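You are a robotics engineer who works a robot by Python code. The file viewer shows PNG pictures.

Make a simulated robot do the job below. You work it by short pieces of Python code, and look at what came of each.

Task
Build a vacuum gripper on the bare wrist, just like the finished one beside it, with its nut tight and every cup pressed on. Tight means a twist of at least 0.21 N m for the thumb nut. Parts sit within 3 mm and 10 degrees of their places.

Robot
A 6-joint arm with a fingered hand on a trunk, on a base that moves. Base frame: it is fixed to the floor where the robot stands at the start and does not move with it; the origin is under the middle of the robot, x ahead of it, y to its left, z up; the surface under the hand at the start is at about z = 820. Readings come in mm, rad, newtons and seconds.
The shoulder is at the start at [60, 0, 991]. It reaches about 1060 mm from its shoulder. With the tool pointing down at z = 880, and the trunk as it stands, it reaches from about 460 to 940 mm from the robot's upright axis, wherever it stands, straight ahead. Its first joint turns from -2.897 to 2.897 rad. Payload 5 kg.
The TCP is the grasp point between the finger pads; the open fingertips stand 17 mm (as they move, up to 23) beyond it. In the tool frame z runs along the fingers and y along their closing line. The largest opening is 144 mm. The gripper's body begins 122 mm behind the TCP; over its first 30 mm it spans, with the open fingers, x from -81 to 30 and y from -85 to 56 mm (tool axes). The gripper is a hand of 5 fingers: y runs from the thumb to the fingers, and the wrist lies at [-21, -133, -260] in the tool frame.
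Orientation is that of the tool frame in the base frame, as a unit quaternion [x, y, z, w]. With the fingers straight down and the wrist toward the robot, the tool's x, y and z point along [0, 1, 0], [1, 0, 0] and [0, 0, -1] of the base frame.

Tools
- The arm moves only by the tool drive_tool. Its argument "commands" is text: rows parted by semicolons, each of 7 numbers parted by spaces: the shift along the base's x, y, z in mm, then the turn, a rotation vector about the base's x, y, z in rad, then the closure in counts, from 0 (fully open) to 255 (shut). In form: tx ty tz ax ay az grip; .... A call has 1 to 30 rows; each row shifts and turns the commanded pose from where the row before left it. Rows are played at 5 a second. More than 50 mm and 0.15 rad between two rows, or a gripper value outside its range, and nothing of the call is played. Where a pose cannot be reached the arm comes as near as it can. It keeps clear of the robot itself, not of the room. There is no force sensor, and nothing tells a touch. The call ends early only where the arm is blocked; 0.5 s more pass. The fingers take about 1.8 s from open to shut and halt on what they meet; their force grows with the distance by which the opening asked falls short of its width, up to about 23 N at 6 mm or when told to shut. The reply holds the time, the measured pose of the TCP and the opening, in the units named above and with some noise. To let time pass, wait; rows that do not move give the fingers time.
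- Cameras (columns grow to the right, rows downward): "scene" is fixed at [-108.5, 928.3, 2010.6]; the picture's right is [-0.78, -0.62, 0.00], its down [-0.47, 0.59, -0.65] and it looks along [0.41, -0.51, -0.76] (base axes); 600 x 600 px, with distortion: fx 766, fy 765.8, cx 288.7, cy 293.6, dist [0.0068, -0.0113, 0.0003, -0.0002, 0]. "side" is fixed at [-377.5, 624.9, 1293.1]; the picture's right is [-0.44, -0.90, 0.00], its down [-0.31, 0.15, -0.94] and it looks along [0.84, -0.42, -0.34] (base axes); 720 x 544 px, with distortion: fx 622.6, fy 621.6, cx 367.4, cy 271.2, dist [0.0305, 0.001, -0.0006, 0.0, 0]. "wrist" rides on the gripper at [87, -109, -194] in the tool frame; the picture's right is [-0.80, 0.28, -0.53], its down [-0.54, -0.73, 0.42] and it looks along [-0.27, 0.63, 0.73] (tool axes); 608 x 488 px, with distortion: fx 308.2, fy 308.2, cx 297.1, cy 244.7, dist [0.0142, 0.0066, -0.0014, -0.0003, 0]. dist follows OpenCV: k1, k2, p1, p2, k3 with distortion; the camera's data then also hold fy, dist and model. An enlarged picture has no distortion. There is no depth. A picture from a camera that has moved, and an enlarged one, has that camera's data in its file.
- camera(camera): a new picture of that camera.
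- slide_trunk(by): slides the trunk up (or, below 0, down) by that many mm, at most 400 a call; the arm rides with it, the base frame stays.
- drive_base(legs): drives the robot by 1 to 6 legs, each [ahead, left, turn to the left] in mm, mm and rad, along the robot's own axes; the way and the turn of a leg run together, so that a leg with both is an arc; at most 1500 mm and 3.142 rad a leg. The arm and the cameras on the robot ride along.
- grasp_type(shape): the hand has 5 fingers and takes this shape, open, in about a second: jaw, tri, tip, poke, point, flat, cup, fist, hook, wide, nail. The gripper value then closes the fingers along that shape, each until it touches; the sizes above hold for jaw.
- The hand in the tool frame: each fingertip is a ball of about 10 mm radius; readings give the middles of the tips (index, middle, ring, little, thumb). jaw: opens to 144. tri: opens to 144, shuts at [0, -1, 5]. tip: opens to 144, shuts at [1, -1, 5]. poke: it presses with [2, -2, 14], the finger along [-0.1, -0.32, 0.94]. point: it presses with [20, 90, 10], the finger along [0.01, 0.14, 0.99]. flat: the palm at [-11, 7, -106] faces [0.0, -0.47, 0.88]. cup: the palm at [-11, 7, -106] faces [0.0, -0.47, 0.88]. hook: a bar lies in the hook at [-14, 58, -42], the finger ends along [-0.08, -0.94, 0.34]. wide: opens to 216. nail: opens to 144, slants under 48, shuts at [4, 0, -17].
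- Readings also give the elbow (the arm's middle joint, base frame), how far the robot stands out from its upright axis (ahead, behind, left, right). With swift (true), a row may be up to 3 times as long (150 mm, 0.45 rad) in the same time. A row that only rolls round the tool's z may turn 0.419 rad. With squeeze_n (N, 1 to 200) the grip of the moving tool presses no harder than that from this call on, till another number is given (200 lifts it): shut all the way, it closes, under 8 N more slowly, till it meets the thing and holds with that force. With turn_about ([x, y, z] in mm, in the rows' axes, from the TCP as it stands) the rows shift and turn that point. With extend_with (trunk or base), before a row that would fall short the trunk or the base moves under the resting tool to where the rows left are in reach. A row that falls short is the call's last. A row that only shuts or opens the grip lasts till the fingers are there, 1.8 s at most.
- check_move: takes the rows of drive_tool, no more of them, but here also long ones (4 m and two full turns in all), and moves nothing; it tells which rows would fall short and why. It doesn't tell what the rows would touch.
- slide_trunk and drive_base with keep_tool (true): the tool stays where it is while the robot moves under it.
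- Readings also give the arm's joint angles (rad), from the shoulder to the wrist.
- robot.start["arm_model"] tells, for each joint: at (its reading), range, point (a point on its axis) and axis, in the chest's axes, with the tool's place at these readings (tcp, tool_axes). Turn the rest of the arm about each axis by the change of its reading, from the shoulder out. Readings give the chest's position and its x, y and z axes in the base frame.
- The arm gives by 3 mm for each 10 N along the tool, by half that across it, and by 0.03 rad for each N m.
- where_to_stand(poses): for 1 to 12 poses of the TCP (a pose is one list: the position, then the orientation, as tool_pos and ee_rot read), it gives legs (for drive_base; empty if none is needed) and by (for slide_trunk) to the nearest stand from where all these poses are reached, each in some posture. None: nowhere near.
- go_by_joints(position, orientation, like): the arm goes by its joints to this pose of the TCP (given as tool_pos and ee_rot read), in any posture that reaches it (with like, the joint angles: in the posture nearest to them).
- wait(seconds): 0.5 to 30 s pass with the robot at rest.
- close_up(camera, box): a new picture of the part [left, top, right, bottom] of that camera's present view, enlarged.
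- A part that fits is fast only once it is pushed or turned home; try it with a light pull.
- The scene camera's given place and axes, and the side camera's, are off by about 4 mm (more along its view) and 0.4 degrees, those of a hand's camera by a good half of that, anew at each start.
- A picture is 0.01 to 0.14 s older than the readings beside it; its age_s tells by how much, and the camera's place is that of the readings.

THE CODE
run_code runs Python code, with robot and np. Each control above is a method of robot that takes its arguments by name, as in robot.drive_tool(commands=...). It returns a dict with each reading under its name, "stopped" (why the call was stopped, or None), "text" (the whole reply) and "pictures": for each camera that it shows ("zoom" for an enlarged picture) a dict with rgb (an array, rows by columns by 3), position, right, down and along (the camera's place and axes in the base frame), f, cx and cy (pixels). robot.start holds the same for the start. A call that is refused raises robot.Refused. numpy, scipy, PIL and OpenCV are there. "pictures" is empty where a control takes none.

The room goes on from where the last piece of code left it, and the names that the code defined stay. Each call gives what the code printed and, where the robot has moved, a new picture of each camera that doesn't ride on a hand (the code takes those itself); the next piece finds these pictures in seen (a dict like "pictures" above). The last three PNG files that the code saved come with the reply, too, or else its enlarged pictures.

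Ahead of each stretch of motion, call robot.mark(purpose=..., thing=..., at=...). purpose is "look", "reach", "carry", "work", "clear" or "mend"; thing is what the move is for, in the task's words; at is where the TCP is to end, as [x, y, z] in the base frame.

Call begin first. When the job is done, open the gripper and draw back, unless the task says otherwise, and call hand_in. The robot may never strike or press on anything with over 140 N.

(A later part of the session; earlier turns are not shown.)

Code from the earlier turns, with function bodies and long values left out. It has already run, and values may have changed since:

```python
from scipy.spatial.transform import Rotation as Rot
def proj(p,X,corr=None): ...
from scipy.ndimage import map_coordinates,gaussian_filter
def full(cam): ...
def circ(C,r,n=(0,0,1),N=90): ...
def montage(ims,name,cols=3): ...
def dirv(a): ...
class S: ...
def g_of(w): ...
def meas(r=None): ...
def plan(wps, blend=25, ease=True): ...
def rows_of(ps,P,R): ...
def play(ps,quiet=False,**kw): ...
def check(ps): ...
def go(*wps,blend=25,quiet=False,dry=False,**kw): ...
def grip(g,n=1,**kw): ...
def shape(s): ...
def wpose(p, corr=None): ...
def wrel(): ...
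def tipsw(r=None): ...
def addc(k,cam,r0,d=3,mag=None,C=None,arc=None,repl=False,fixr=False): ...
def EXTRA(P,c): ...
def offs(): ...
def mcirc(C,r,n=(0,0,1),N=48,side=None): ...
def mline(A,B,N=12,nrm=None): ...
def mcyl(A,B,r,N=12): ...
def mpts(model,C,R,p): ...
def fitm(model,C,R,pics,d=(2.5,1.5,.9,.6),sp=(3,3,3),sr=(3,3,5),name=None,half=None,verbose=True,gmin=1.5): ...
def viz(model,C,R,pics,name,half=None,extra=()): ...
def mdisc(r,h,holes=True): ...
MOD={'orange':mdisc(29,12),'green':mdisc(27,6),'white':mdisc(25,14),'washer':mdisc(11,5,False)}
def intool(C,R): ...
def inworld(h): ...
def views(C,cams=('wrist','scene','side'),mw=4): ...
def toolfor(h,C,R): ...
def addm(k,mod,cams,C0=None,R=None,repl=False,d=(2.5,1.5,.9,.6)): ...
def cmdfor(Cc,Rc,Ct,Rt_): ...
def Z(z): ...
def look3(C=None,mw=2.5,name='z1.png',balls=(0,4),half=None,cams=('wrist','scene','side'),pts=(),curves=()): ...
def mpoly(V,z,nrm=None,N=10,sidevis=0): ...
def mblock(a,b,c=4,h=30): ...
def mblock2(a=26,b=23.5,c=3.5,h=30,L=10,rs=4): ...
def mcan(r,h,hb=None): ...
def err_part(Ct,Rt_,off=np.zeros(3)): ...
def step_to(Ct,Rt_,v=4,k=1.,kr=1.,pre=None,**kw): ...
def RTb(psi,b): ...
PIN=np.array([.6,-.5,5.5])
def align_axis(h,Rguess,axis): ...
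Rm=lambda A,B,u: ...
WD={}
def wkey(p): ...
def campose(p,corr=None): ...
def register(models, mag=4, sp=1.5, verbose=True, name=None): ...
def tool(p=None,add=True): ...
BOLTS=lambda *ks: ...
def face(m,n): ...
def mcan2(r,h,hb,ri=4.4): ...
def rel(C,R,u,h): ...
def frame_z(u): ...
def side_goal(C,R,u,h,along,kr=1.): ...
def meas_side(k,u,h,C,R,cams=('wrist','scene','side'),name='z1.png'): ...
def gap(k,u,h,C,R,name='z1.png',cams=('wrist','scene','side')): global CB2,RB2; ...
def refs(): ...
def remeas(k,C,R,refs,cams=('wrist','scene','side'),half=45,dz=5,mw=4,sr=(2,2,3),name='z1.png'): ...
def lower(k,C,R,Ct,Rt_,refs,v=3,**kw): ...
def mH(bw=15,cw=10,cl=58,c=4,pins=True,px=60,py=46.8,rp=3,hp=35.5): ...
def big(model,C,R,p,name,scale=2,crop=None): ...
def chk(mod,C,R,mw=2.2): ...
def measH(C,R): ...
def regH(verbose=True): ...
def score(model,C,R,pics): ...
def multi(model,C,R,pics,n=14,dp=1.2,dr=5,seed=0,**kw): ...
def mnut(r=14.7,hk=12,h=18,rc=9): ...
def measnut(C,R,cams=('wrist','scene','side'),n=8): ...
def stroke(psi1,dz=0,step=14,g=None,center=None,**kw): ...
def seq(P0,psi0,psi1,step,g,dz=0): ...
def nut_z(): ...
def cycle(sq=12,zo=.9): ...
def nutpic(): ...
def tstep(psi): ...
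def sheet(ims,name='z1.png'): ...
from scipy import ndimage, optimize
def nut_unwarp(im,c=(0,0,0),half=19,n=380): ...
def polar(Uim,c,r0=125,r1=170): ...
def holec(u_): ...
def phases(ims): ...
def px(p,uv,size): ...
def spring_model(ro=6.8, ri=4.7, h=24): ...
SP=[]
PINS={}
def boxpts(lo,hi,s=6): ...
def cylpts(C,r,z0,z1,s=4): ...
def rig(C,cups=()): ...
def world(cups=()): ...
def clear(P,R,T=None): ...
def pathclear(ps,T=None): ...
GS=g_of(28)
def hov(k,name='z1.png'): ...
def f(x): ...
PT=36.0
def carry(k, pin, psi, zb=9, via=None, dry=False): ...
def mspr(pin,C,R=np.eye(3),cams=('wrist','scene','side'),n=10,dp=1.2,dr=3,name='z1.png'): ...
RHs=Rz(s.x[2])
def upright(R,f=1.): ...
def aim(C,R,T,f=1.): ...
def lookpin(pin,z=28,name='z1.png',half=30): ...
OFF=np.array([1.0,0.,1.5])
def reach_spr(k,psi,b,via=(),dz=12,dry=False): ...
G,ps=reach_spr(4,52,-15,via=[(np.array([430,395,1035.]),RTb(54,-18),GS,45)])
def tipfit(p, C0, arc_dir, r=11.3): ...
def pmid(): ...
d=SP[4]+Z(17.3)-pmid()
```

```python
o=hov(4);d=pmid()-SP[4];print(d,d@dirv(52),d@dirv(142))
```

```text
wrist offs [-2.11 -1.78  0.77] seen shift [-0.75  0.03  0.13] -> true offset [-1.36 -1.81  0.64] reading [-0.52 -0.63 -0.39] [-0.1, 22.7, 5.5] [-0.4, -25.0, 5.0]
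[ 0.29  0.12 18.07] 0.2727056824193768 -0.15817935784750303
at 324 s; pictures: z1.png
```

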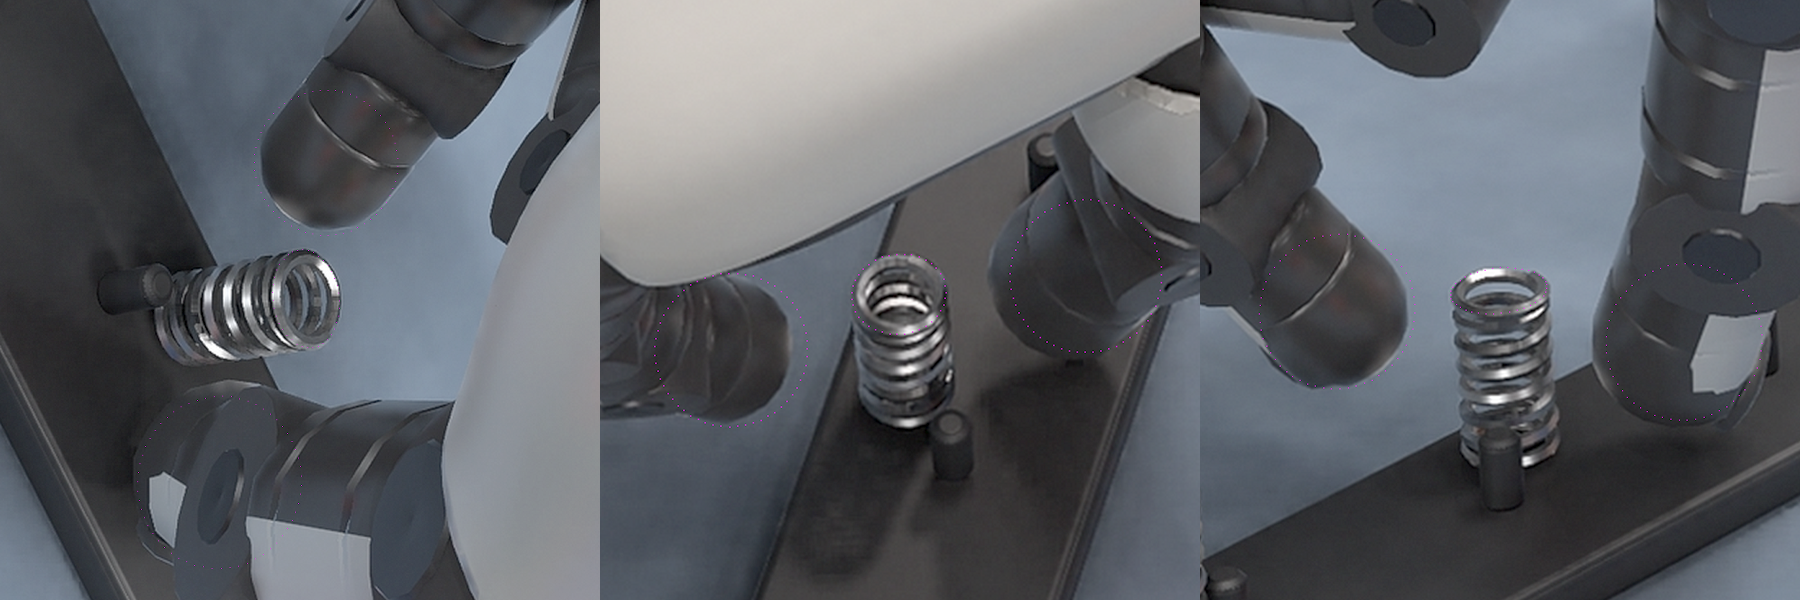

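```python
GP=g_of(12)
grip(GP,3,squeeze_n=2.5);print(S.last['fingertips'][0],S.last['fingertips'][4])
p0=full('wrist');WD.pop(wkey(p0),None)
look3(SP[4]+Z(17),5,'z1.png',balls=(),half=30,curves=[circ(SP[4]+Z(23.3),6.2,(0,0,1),40),circ(SP[4]+Z(.7),6.2,(0,0,1),40)])
```

```text
t 325.4 pos [424.9 407.7 850.6] err [-0.62 -0.83  0.01] roterr(deg) [-0.13  0.09 -0.17] w 13.3 stopped None
[0.6, 15.3, 5.8] [-0.3, -18.1, 3.6]
at 326 s; pictures: scene, side, z1.png
```

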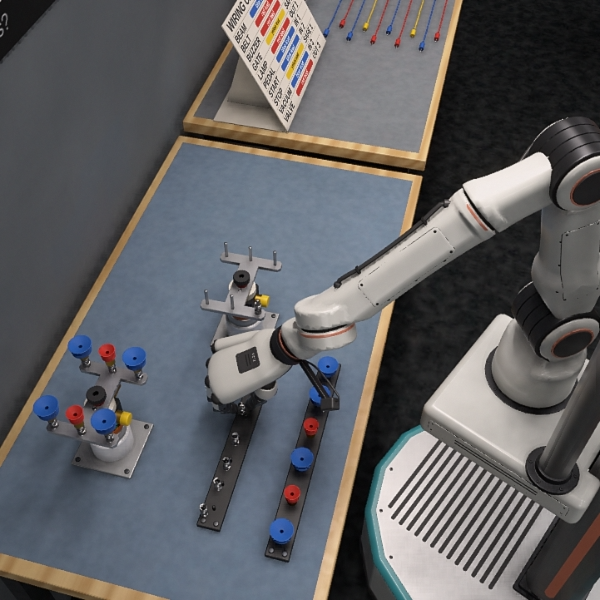

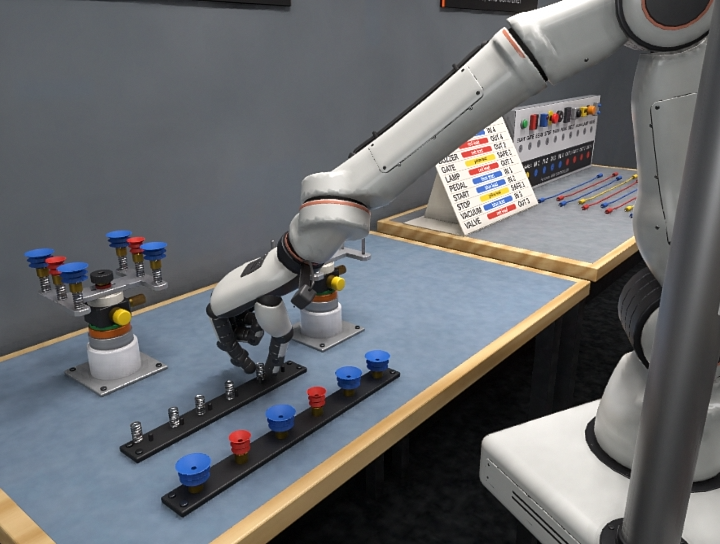

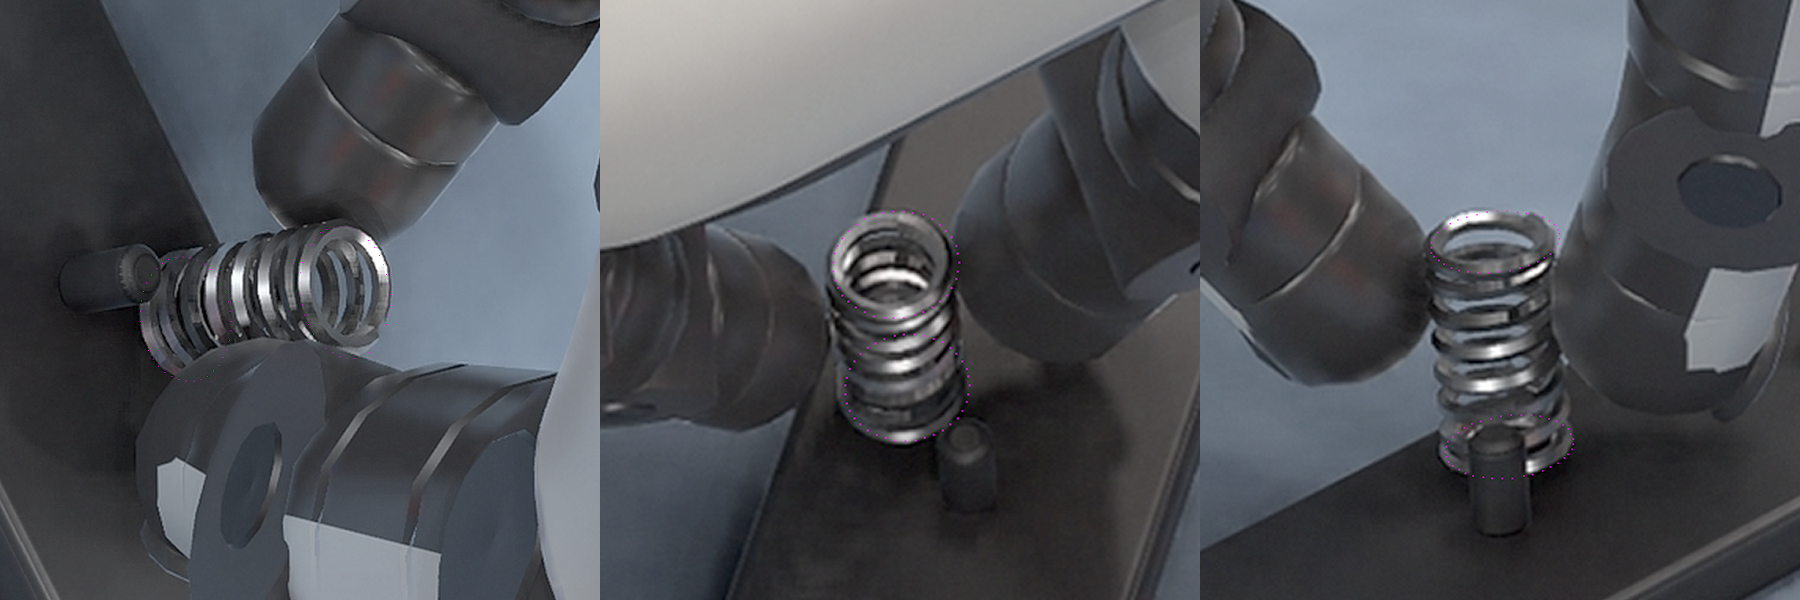

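```python
GP=g_of(8.6)
grip(GP,2,squeeze_n=2.5);print(S.last['fingertips'][0],S.last['fingertips'][4])
p0=full('wrist');WD.pop(wkey(p0),None)
look3(SP[4]+Z(17),5,'z1.png',balls=(),half=30,curves=[circ(SP[4]+Z(23.3),6.2,(0,0,1),40),circ(SP[4]+Z(.7),6.2,(0,0,1),40)])
```

```text
t 326.6 pos [424.9 407.7 850.6] err [-0.62 -0.83  0.01] roterr(deg) [-0.13  0.09 -0.17] w 11.7 stopped None
[1.0, 14.5, 5.8] [-0.7, -15.5, 4.0]
at 327 s; pictures: scene, side, z1.png
```

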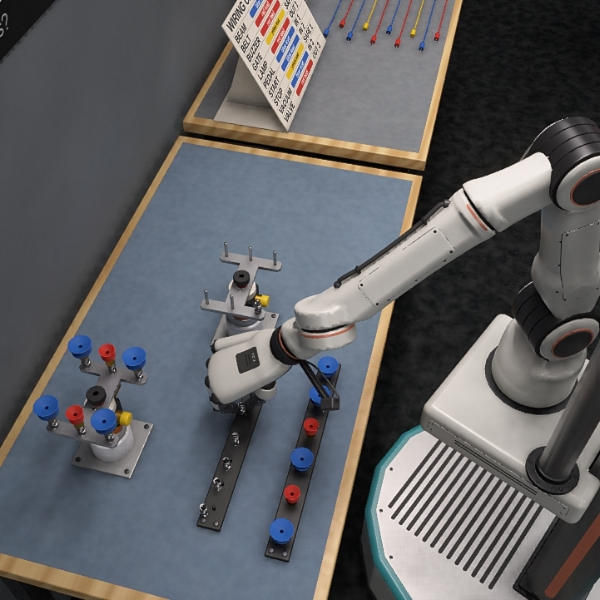

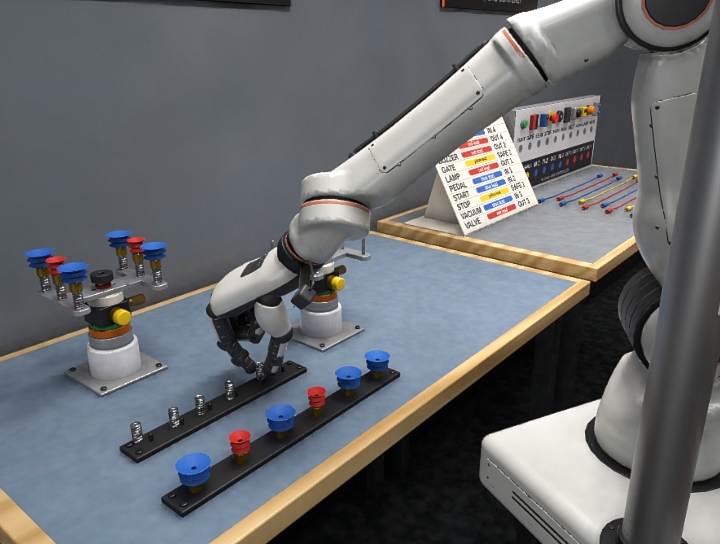

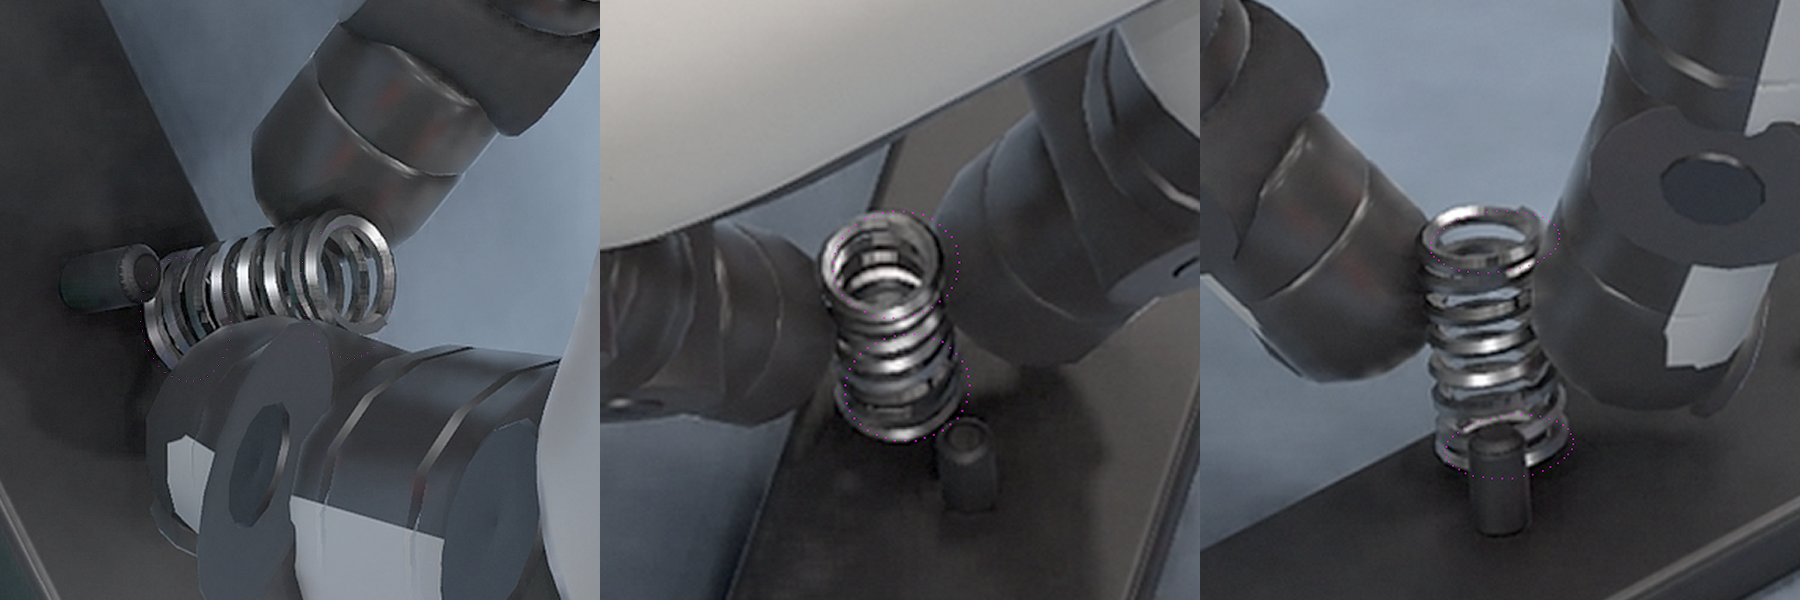

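```python
pin=(1,-1)
ps=carry(4,pin,60,via=[(np.array([428,398,1048.]),None,None,45)],zb=7)
```

```text
{'n': 14, 'err': 0.0, 'jump': np.float64(0.23), 'margin': np.float64(0.4), 'q': array([-0.26, -0.2 ,  0.  ,  2.02,  0.21,  0.86, -1.34])}
clear 32.9
t 329.8 pos [ 531.9  188.4 1025.6] err [1.74 0.42 0.71] roterr(deg) [-0.26  0.08  0.15] w 11.4 stopped None
at 330 s; pictures: scene, side
```

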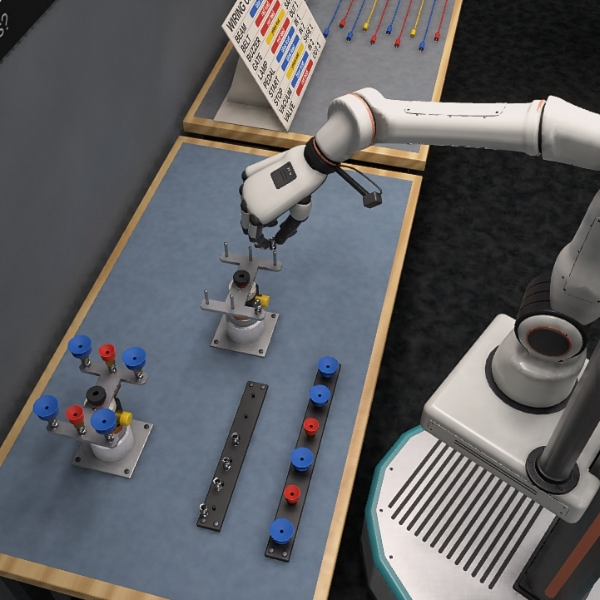

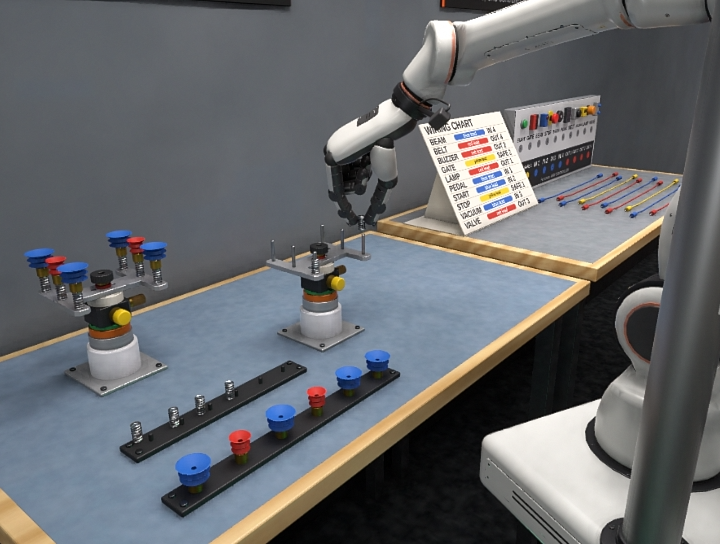

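```python
print(S.last['fingertips'][0],S.last['fingertips'][4])
C,R=mspr(pin,PINS[pin]+Z(PT+7),Rot.from_rotvec(-np.radians(3)*np.cross(dirv(60),[0,0,1])).as_matrix(),n=14)
```

```text
[1.0, 14.5, 5.8] [-0.7, -15.5, 4.0]
  838 [ 529.89  188.54 1004.26] [ 7.14 -6.02 56.53]
  826 [ 531.75  186.29 1003.27] [-1.37  4.03 57.14]
  785 [ 528.3   184.25 1003.82] [ 4.45  8.52 56.49]
bottom - pin top [-0.4   3.31  8.8 ] axis [ 7.14 -6.02 56.53] hand err [1.74 0.42 0.71]
at 330 s; pictures: z1.png
```

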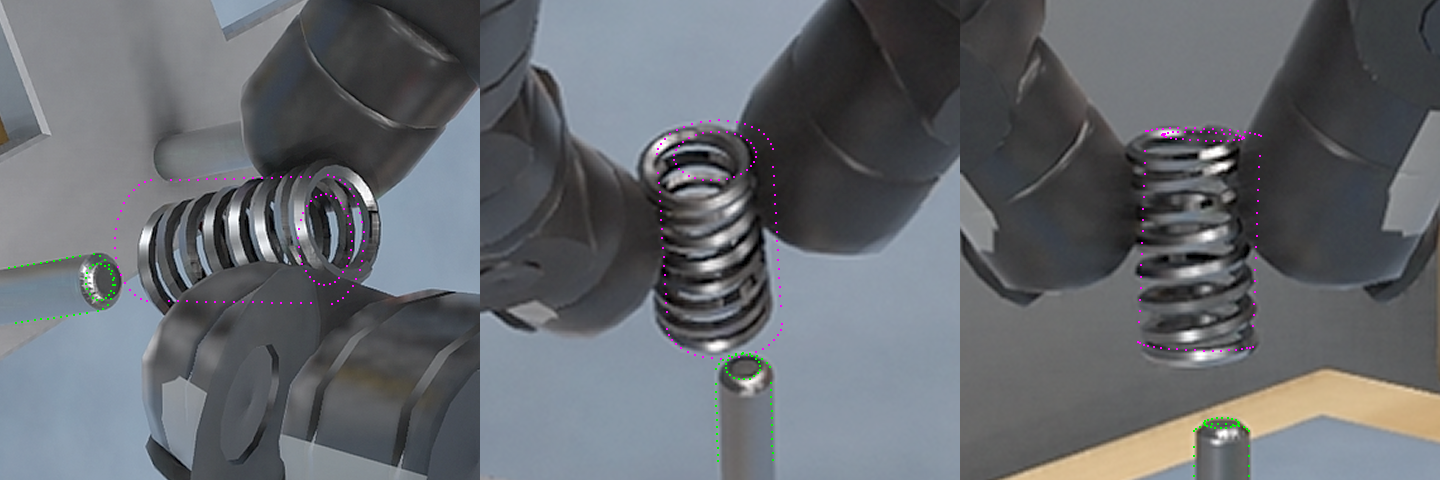

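```python
def tiltR(az,deg): return Rot.from_rotvec(np.radians(deg)*np.cross([0,0,1],dirv(az))).as_matrix()
def sscore(C,R,pics,ims):
    # mean edge strength across the outline of the spring
    s=0
    for p,im in zip(pics,ims):
        Pl,Tl=mpts(MOD['spr'],C,R,p);X=Pl@R.T+C;uv=proj(p,X);tg=proj(p,X+.05*Tl@R.T)-uv;tg/=np.linalg.norm(tg,axis=1)[:,None]+1e-12
        gx=map_coordinates(im[0],[uv[:,1],uv[:,0]],order=1);gy=map_coordinates(im[1],[uv[:,1],uv[:,0]],order=1)
        s+=np.sqrt(abs(-tg[:,1]*gx+tg[:,0]*gy)).mean()
    return s
def mspr(pin,C,R,cams=('wrist','scene','side'),name='z1.png',n=25,dp=1.2,dr=2.5,seed=0):
    if 'wrist' in cams: regH(False)
    pics=views(C+Z(8),cams,6);ims=[]
    for p in pics:
        g=gaussian_filter(p['rgb'].astype(float).mean(2)**.7,1.0);gy,gx=np.gradient(g);ims.append((gx,gy))
    rg=np.random.default_rng(seed);out=[]
    def pose(x):
        R2=Rot.from_rotvec(np.radians([x[3],x[4],0])).as_matrix()@R
        return C+x[:3]+R@Z(14)-R2@Z(14),R2
    f=lambda x:-sscore(*pose(x),pics,ims)+.004*(x[:3]@x[:3])+.001*(x[3:]@x[3:])
    X=rg.normal(size=(900,5))*[dp,dp,dp,dr,dr];F=np.array([f(x) for x in X])
    for x in X[np.argsort(F)[:8]]:
        s=optimize.minimize(f,x,method='Nelder-Mead',options=dict(maxfev=220,initial_simplex=x+np.vstack([np.zeros(5),np.diag([.4,.4,.4,1,1])])));out.append((s.fun,s.x))
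    out.sort(key=lambda o:o[0])
    for s,x in out[:3]: C2,R2=pose(x);print('  %.3f'%s,C2-PINS[pin]-Z(PT),R2[:,2]*57.3)
    C,R=pose(out[0][1])
    viz(MOD['spr'],C,R,pics,name,26,extra=[(MOD['pin'],PINS[pin],RHs)])
    print('bottom - pin top',C-PINS[pin]-Z(PT),'axis',R[:,2]*57.3,'hand err',meas()[0]-S.P);return C,R
C,R=mspr(pin,np.array([533.1,187.0,1003.2]),tiltR(60,3))
```

```text
-3.663 [5.13 1.   7.29] [-3.33  4.16 57.05]
  -3.606 [3.19 1.07 7.53] [ 1.71  3.75 57.15]
  -3.604 [3.2  1.01 7.54] [ 1.74  4.03 57.13]
bottom - pin top [5.13 1.   7.29] axis [-3.33  4.16 57.05] hand err [1.74 0.42 0.71]
at 330 s; pictures: z1.png
```

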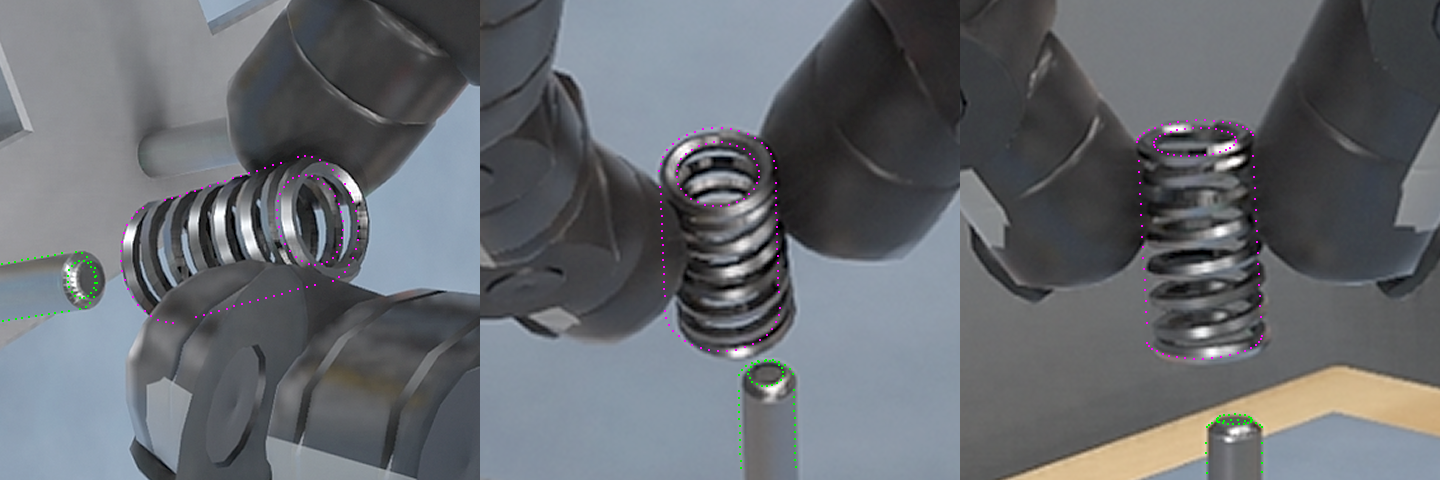

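```python
def axR(ax,ay): return tiltR(np.degrees(np.arctan2(ay,ax)),np.hypot(ax,ay))
def showspr(pin,d,ax,name='z1.png',cams=('wrist','scene','side')):
    C=PINS[pin]+Z(PT)+np.array(d,float);R=axR(*ax);pics=views(C+Z(8),cams,6)
    ims=viz(MOD['spr'],C,R,pics,None,22,extra=[(MOD['pin'],PINS[pin],RHs)]);montage([i.resize((600,600)) for i in ims],name);return C,R
C,R=showspr(pin,(3.2,1.05,7.5),(1.7,3.9))
```

```text
at 330 s; pictures: z1.png
```

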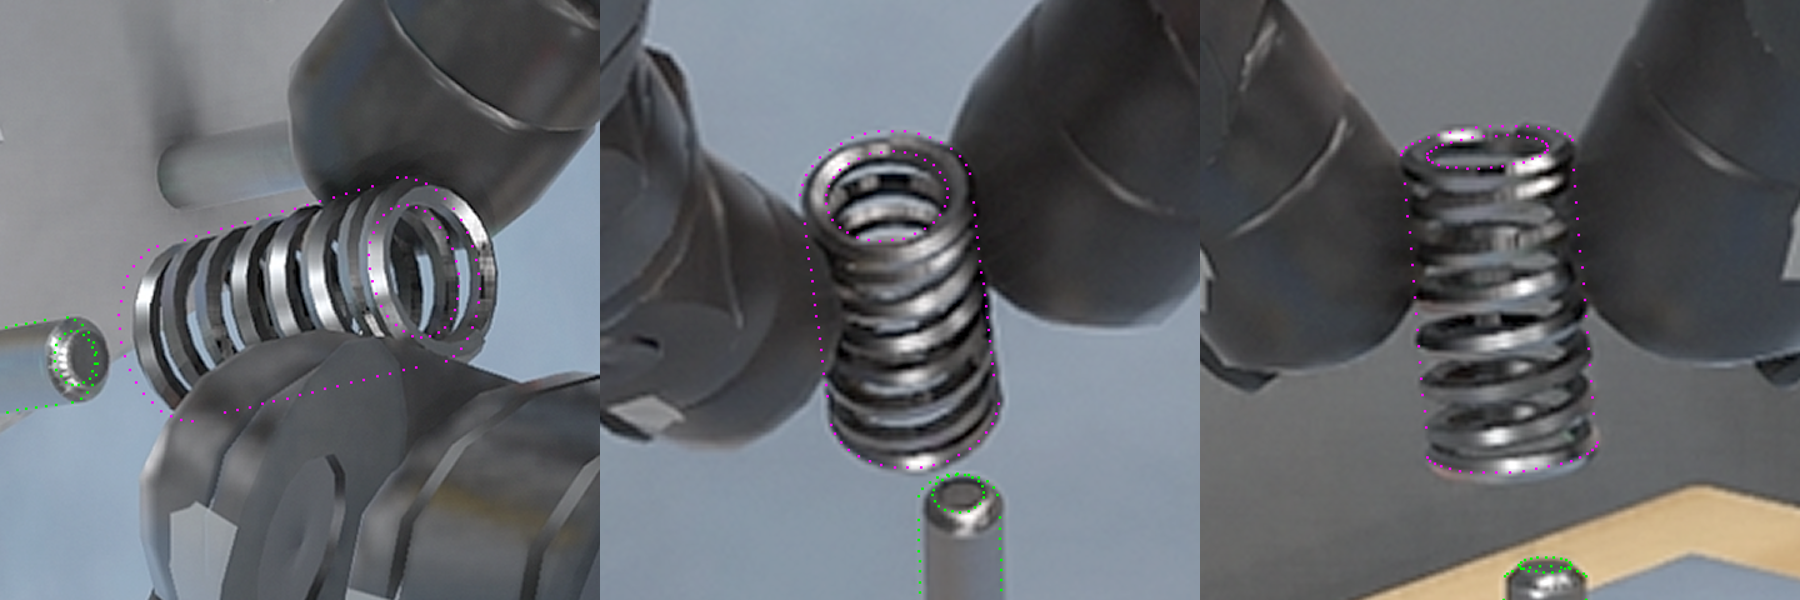

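```python
P1,R1=aim(C,R,PINS[pin]+Z(PT+2.5),.9);print(P1-S.P);e0=meas()[0]-S.P
go((P1,R1,None,5))
```

```text
[-3.79 -2.39 -5.03]
t 331.2 pos [ 527.7  186.  1018.9] err [ 1.33  0.41 -0.95] roterr(deg) [-0.23  0.06  0.07] w 11.4 stopped None
at 331 s; pictures: scene, side
```

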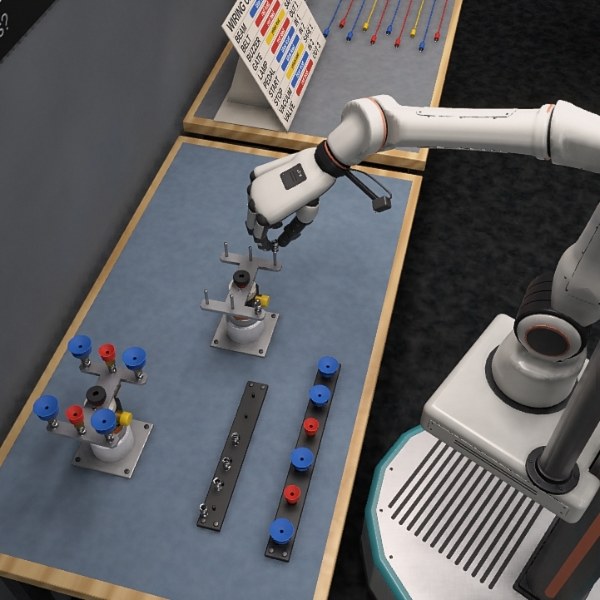

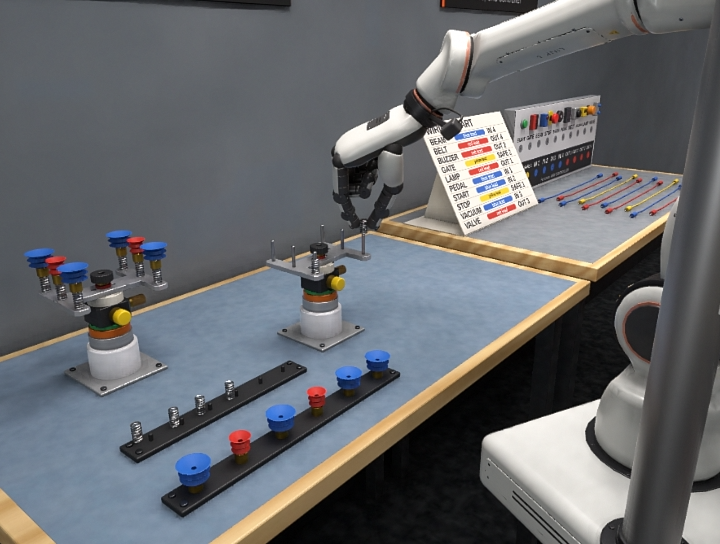

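```python
C,R=mspr(pin,PINS[pin]+Z(PT+2.5)+.7*(meas()[0]-S.P-e0),np.eye(3),cams=('scene','side'),dp=.9,dr=1)
C,R=showspr(pin,C-PINS[pin]-Z(PT),R[:2,2]*57.3)
```

```text
-2.940 [-0.68 -0.79  1.94] [ 1.21  1.32 57.27]
  -2.940 [-0.68 -0.79  1.94] [ 1.2   1.32 57.27]
  -2.940 [-0.68 -0.79  1.94] [ 1.2   1.32 57.27]
bottom - pin top [-0.68 -0.79  1.94] axis [ 1.21  1.32 57.27] hand err [ 1.33  0.41 -0.95]
at 331 s; pictures: z1.png
```

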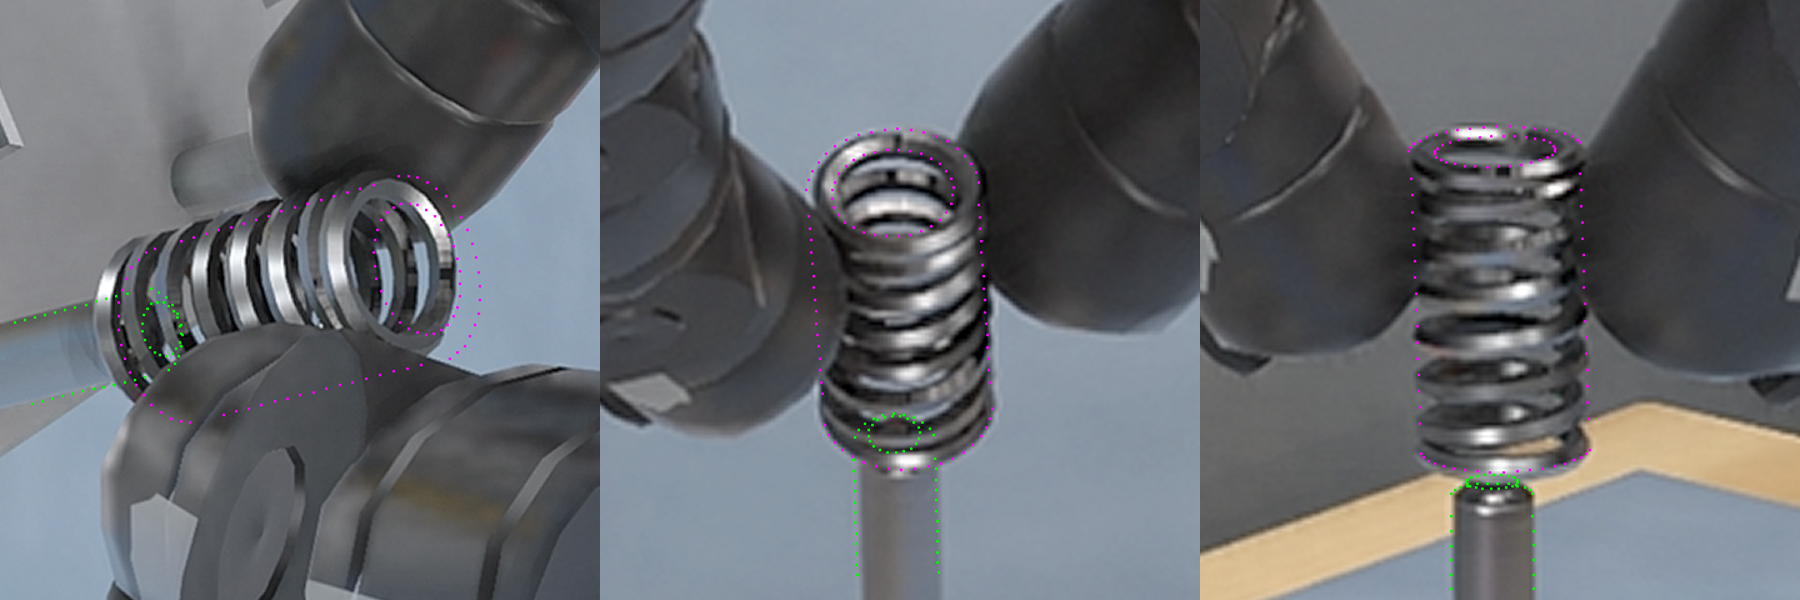

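```python
go((S.P+np.array([.3,.3,-18]),None,None,6));print(S.last['fingertips'][0],S.last['fingertips'][4]);lookpin(pin,32)
```

```text
t 332.7 pos [ 528.9  185.8 1003.7] err [ 2.23 -0.09  1.85] roterr(deg) [-0.23  0.06  0.07] w 8.1 stopped None
[1.2, 11.9, 4.9] [0.0, -14.6, 3.9]
at 333 s; pictures: scene, side, z1.png
```

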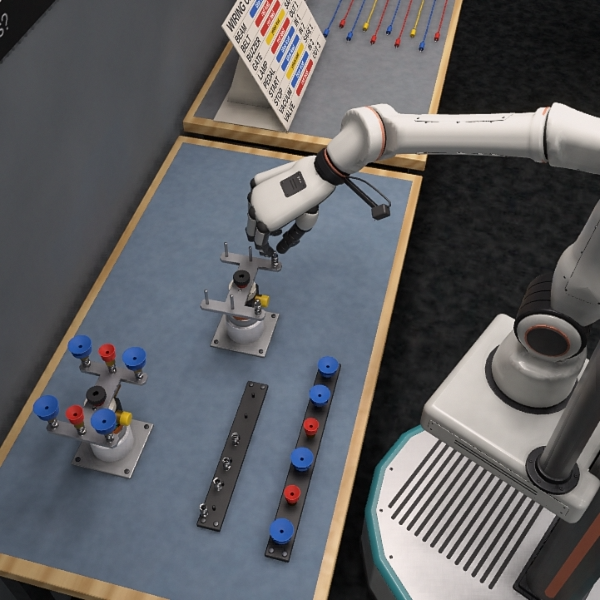

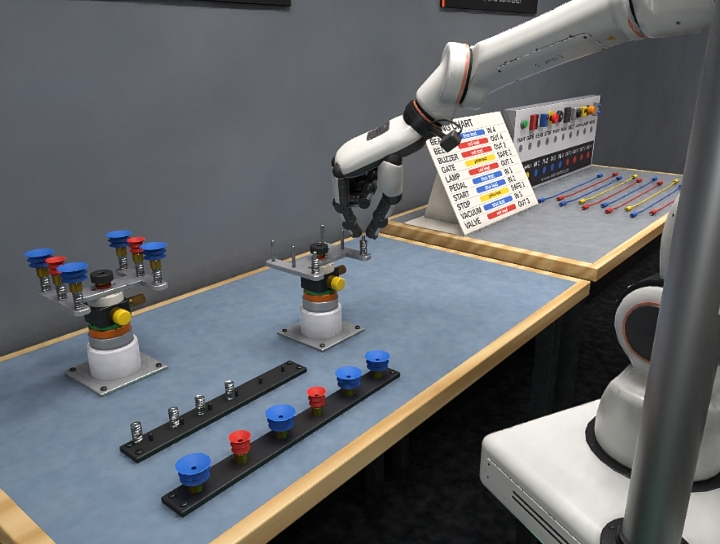

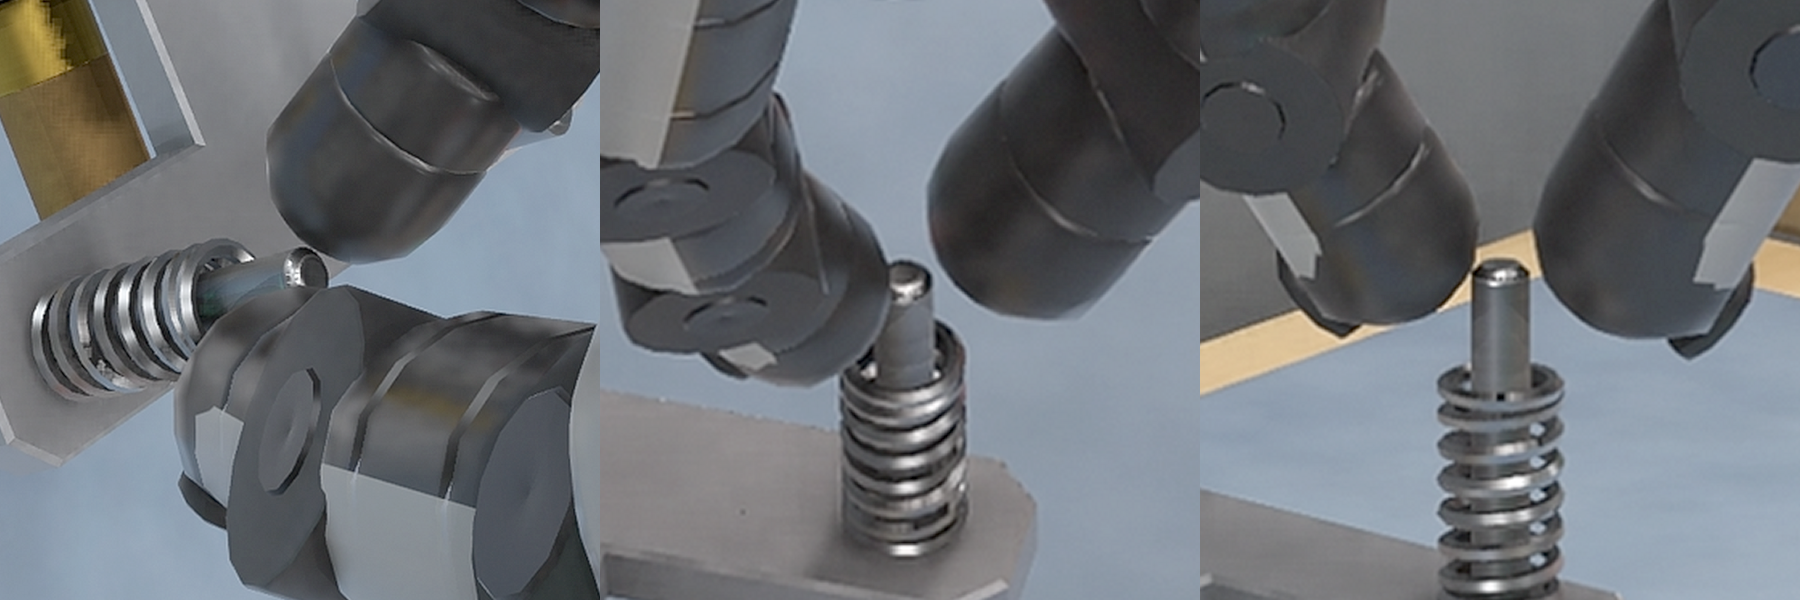

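```python
Pm,Rm_=meas(S.log[-2][3]);Rc=S.log[-2][1]
print('pinch point in tool',(C+R@Z(17.5)-Pm)@Rc,'axis in tool',Rc.T@R[:,2]*57.3)
OFF=np.array([0.,-.5,.5])
def reach_spr(k,psi,b,via=(),dz=11,dry=False):
    R=RTb(psi,b);G=SP[k]+Z(17.3)-R@np.array([.3,.6,5.5])-OFF
    wps=list(via)+[(G+Z(60),R,GS,45),(G+Z(dz),None,GS,22)]
    ps=go(*wps,dry=True,blend=45);print('clear',pathclear(ps))
    if not dry:
        robot.mark(purpose='reach',thing='spring',at=[float(v) for v in G]);go(*wps,blend=45)
    return G,ps
robot.mark(purpose='clear',thing='spring',at=[float(v) for v in S.P+Z(35)])
via=[(S.P+Z(38),None,GS,16),(np.array([410,420,1035.]),RTb(56,-3),GS,48)]
G,ps=reach_spr(3,55,0,via=via,dry=True)
for p,r,g in ps: print(p,round(g),round(clear(p,r)))
```

```text
pinch point in tool [-1.46 -0.12  4.52] axis in tool [-14.72   5.54 -55.1 ]
{'n': 14, 'err': 0.0, 'jump': np.float64(0.2), 'margin': np.float64(0.46), 'q': array([-0.89,  0.13,  0.  ,  2.09,  0.07,  0.33, -0.28])}
clear 43.7
[ 526.67  185.89 1009.53] 233 52
[ 526.64  185.95 1024.87] 219 67
[ 520.31  198.65 1039.45] 205 83
[ 499.78  239.85 1038.73] 205 76
[ 479.25  281.04 1037.88] 205 79
[ 458.72  322.24 1037.03] 205 84
[ 438.19  363.44 1036.17] 205 86
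[ 418.07  404.06 1030.45] 205 84
[405.39 431.13 999.73] 205 63
[399.75 444.61 959.13] 205 52
[394.52 457.18 918.19] 205 45
[393.23 460.28 893.21] 205 44
[393.19 460.36 872.11] 205 46
[393.19 460.36 861.56] 205 49
at 333 s; pictures: none, as the robot has not moved
```

```python
G,ps=reach_spr(3,55,0,via=via)
```

```text
{'n': 14, 'err': 0.0, 'jump': np.float64(0.2), 'margin': np.float64(0.46), 'q': array([-0.89,  0.13,  0.  ,  2.09,  0.07,  0.33, -0.28])}
clear 43.7
t 336.5 pos [394.  459.7 861.6] err [ 0.81 -0.66  0.04] roterr(deg) [-0.07  0.14 -0.02] w 29.3 stopped None
at 337 s; pictures: scene, side
```

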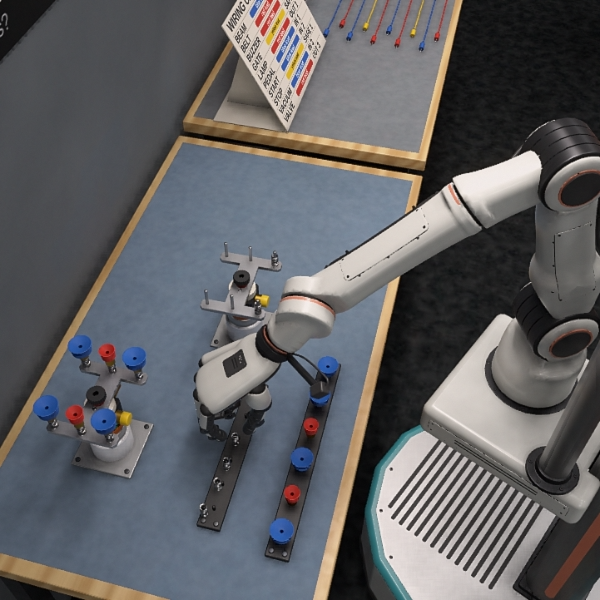

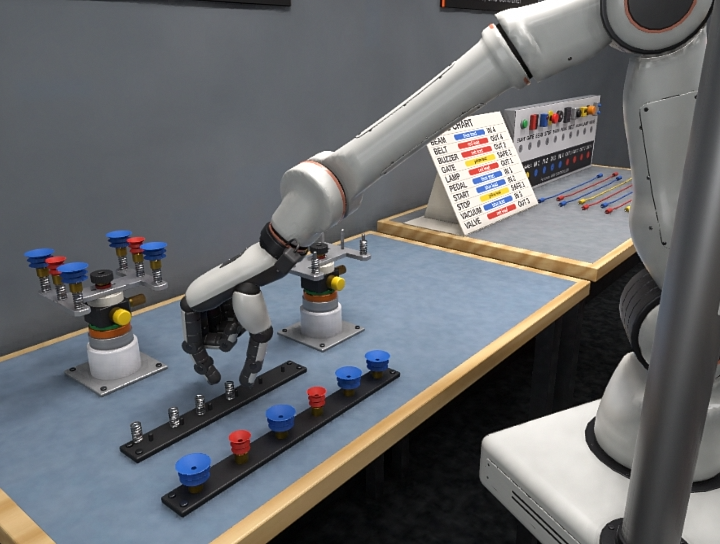

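```python
k=3;o=hov(k);d=pmid()-SP[k];print(d,d@S.R[:,1],d@S.R[:,0])
```

```text
wrist offs [-1.1  -0.27  1.44] seen shift [-1.93  1.06 -0.54] -> true offset [ 0.83 -1.33  1.98] reading [ 0.81 -0.66  0.04] [-0.1, 23.1, 4.8] [0.2, -26.3, 3.7]
[ 0.56 -1.63 31.04] -1.0141103793257893 -1.3961806893076274
at 337 s; pictures: z1.png
```

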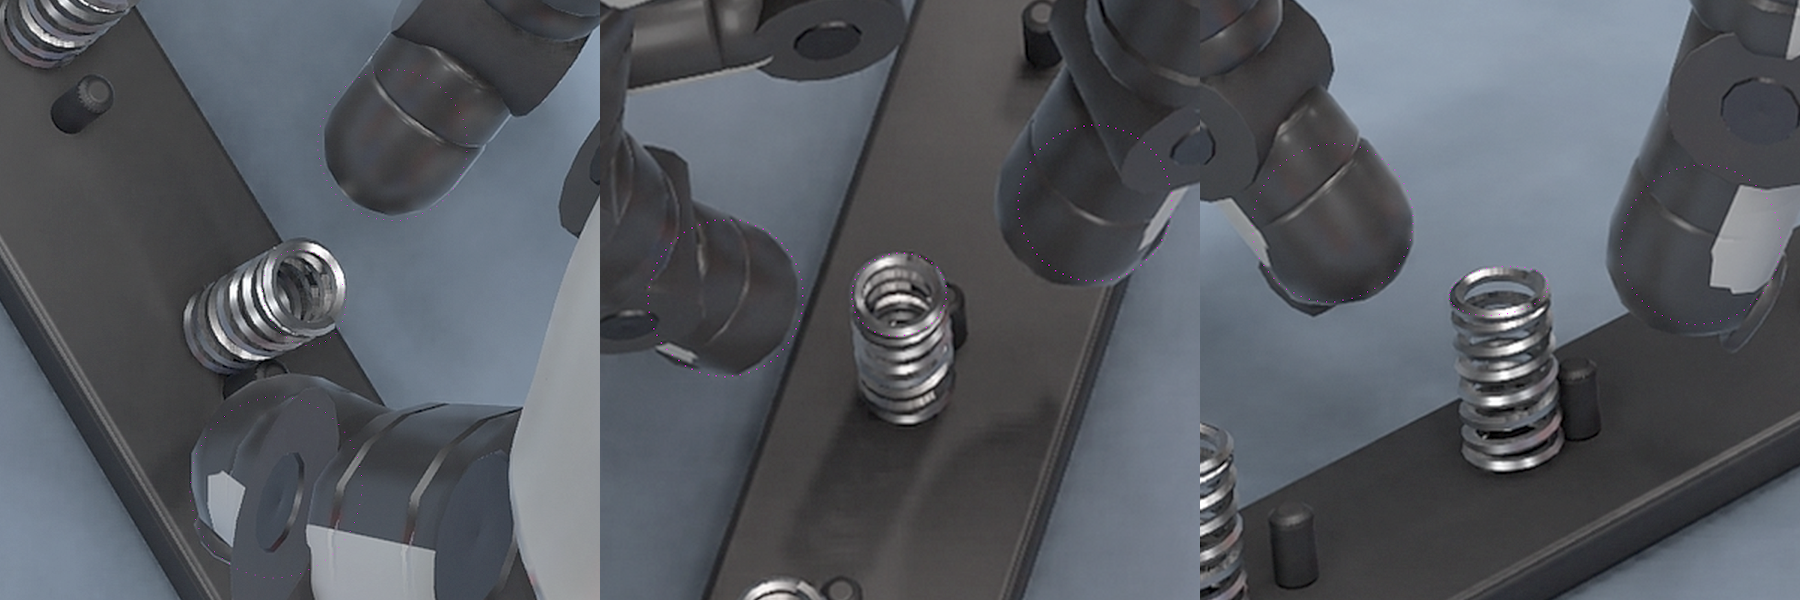

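```python
def take(k):
    d=SP[k]+Z(17.3)-.8*S.R[:,1]-pmid();print(d)
    go((S.P+d,None,None,7),quiet=True)
    grip(GP,3,squeeze_n=2.5);print(S.last['fingertips'][0],S.last['fingertips'][4])
    p0=full('wrist');WD.pop(wkey(p0),None)
    look3(SP[k]+Z(17),5,'z1.png',balls=(),half=30,curves=[circ(SP[k]+Z(23.3),6.2,(0,0,1),40),circ(SP[k]+Z(.7),6.2,(0,0,1),40)])
take(k)
```

```text
[ -1.02   0.98 -13.74]
t 338.8 pos [392.7 460.5 847.7] err [ 0.53 -0.83 -0.13] roterr(deg) [-0.07  0.14 -0.02] w 12.3 stopped None
[1.1, 13.2, 5.3] [-0.4, -16.8, 3.9]
at 339 s; pictures: scene, side, z1.png
```

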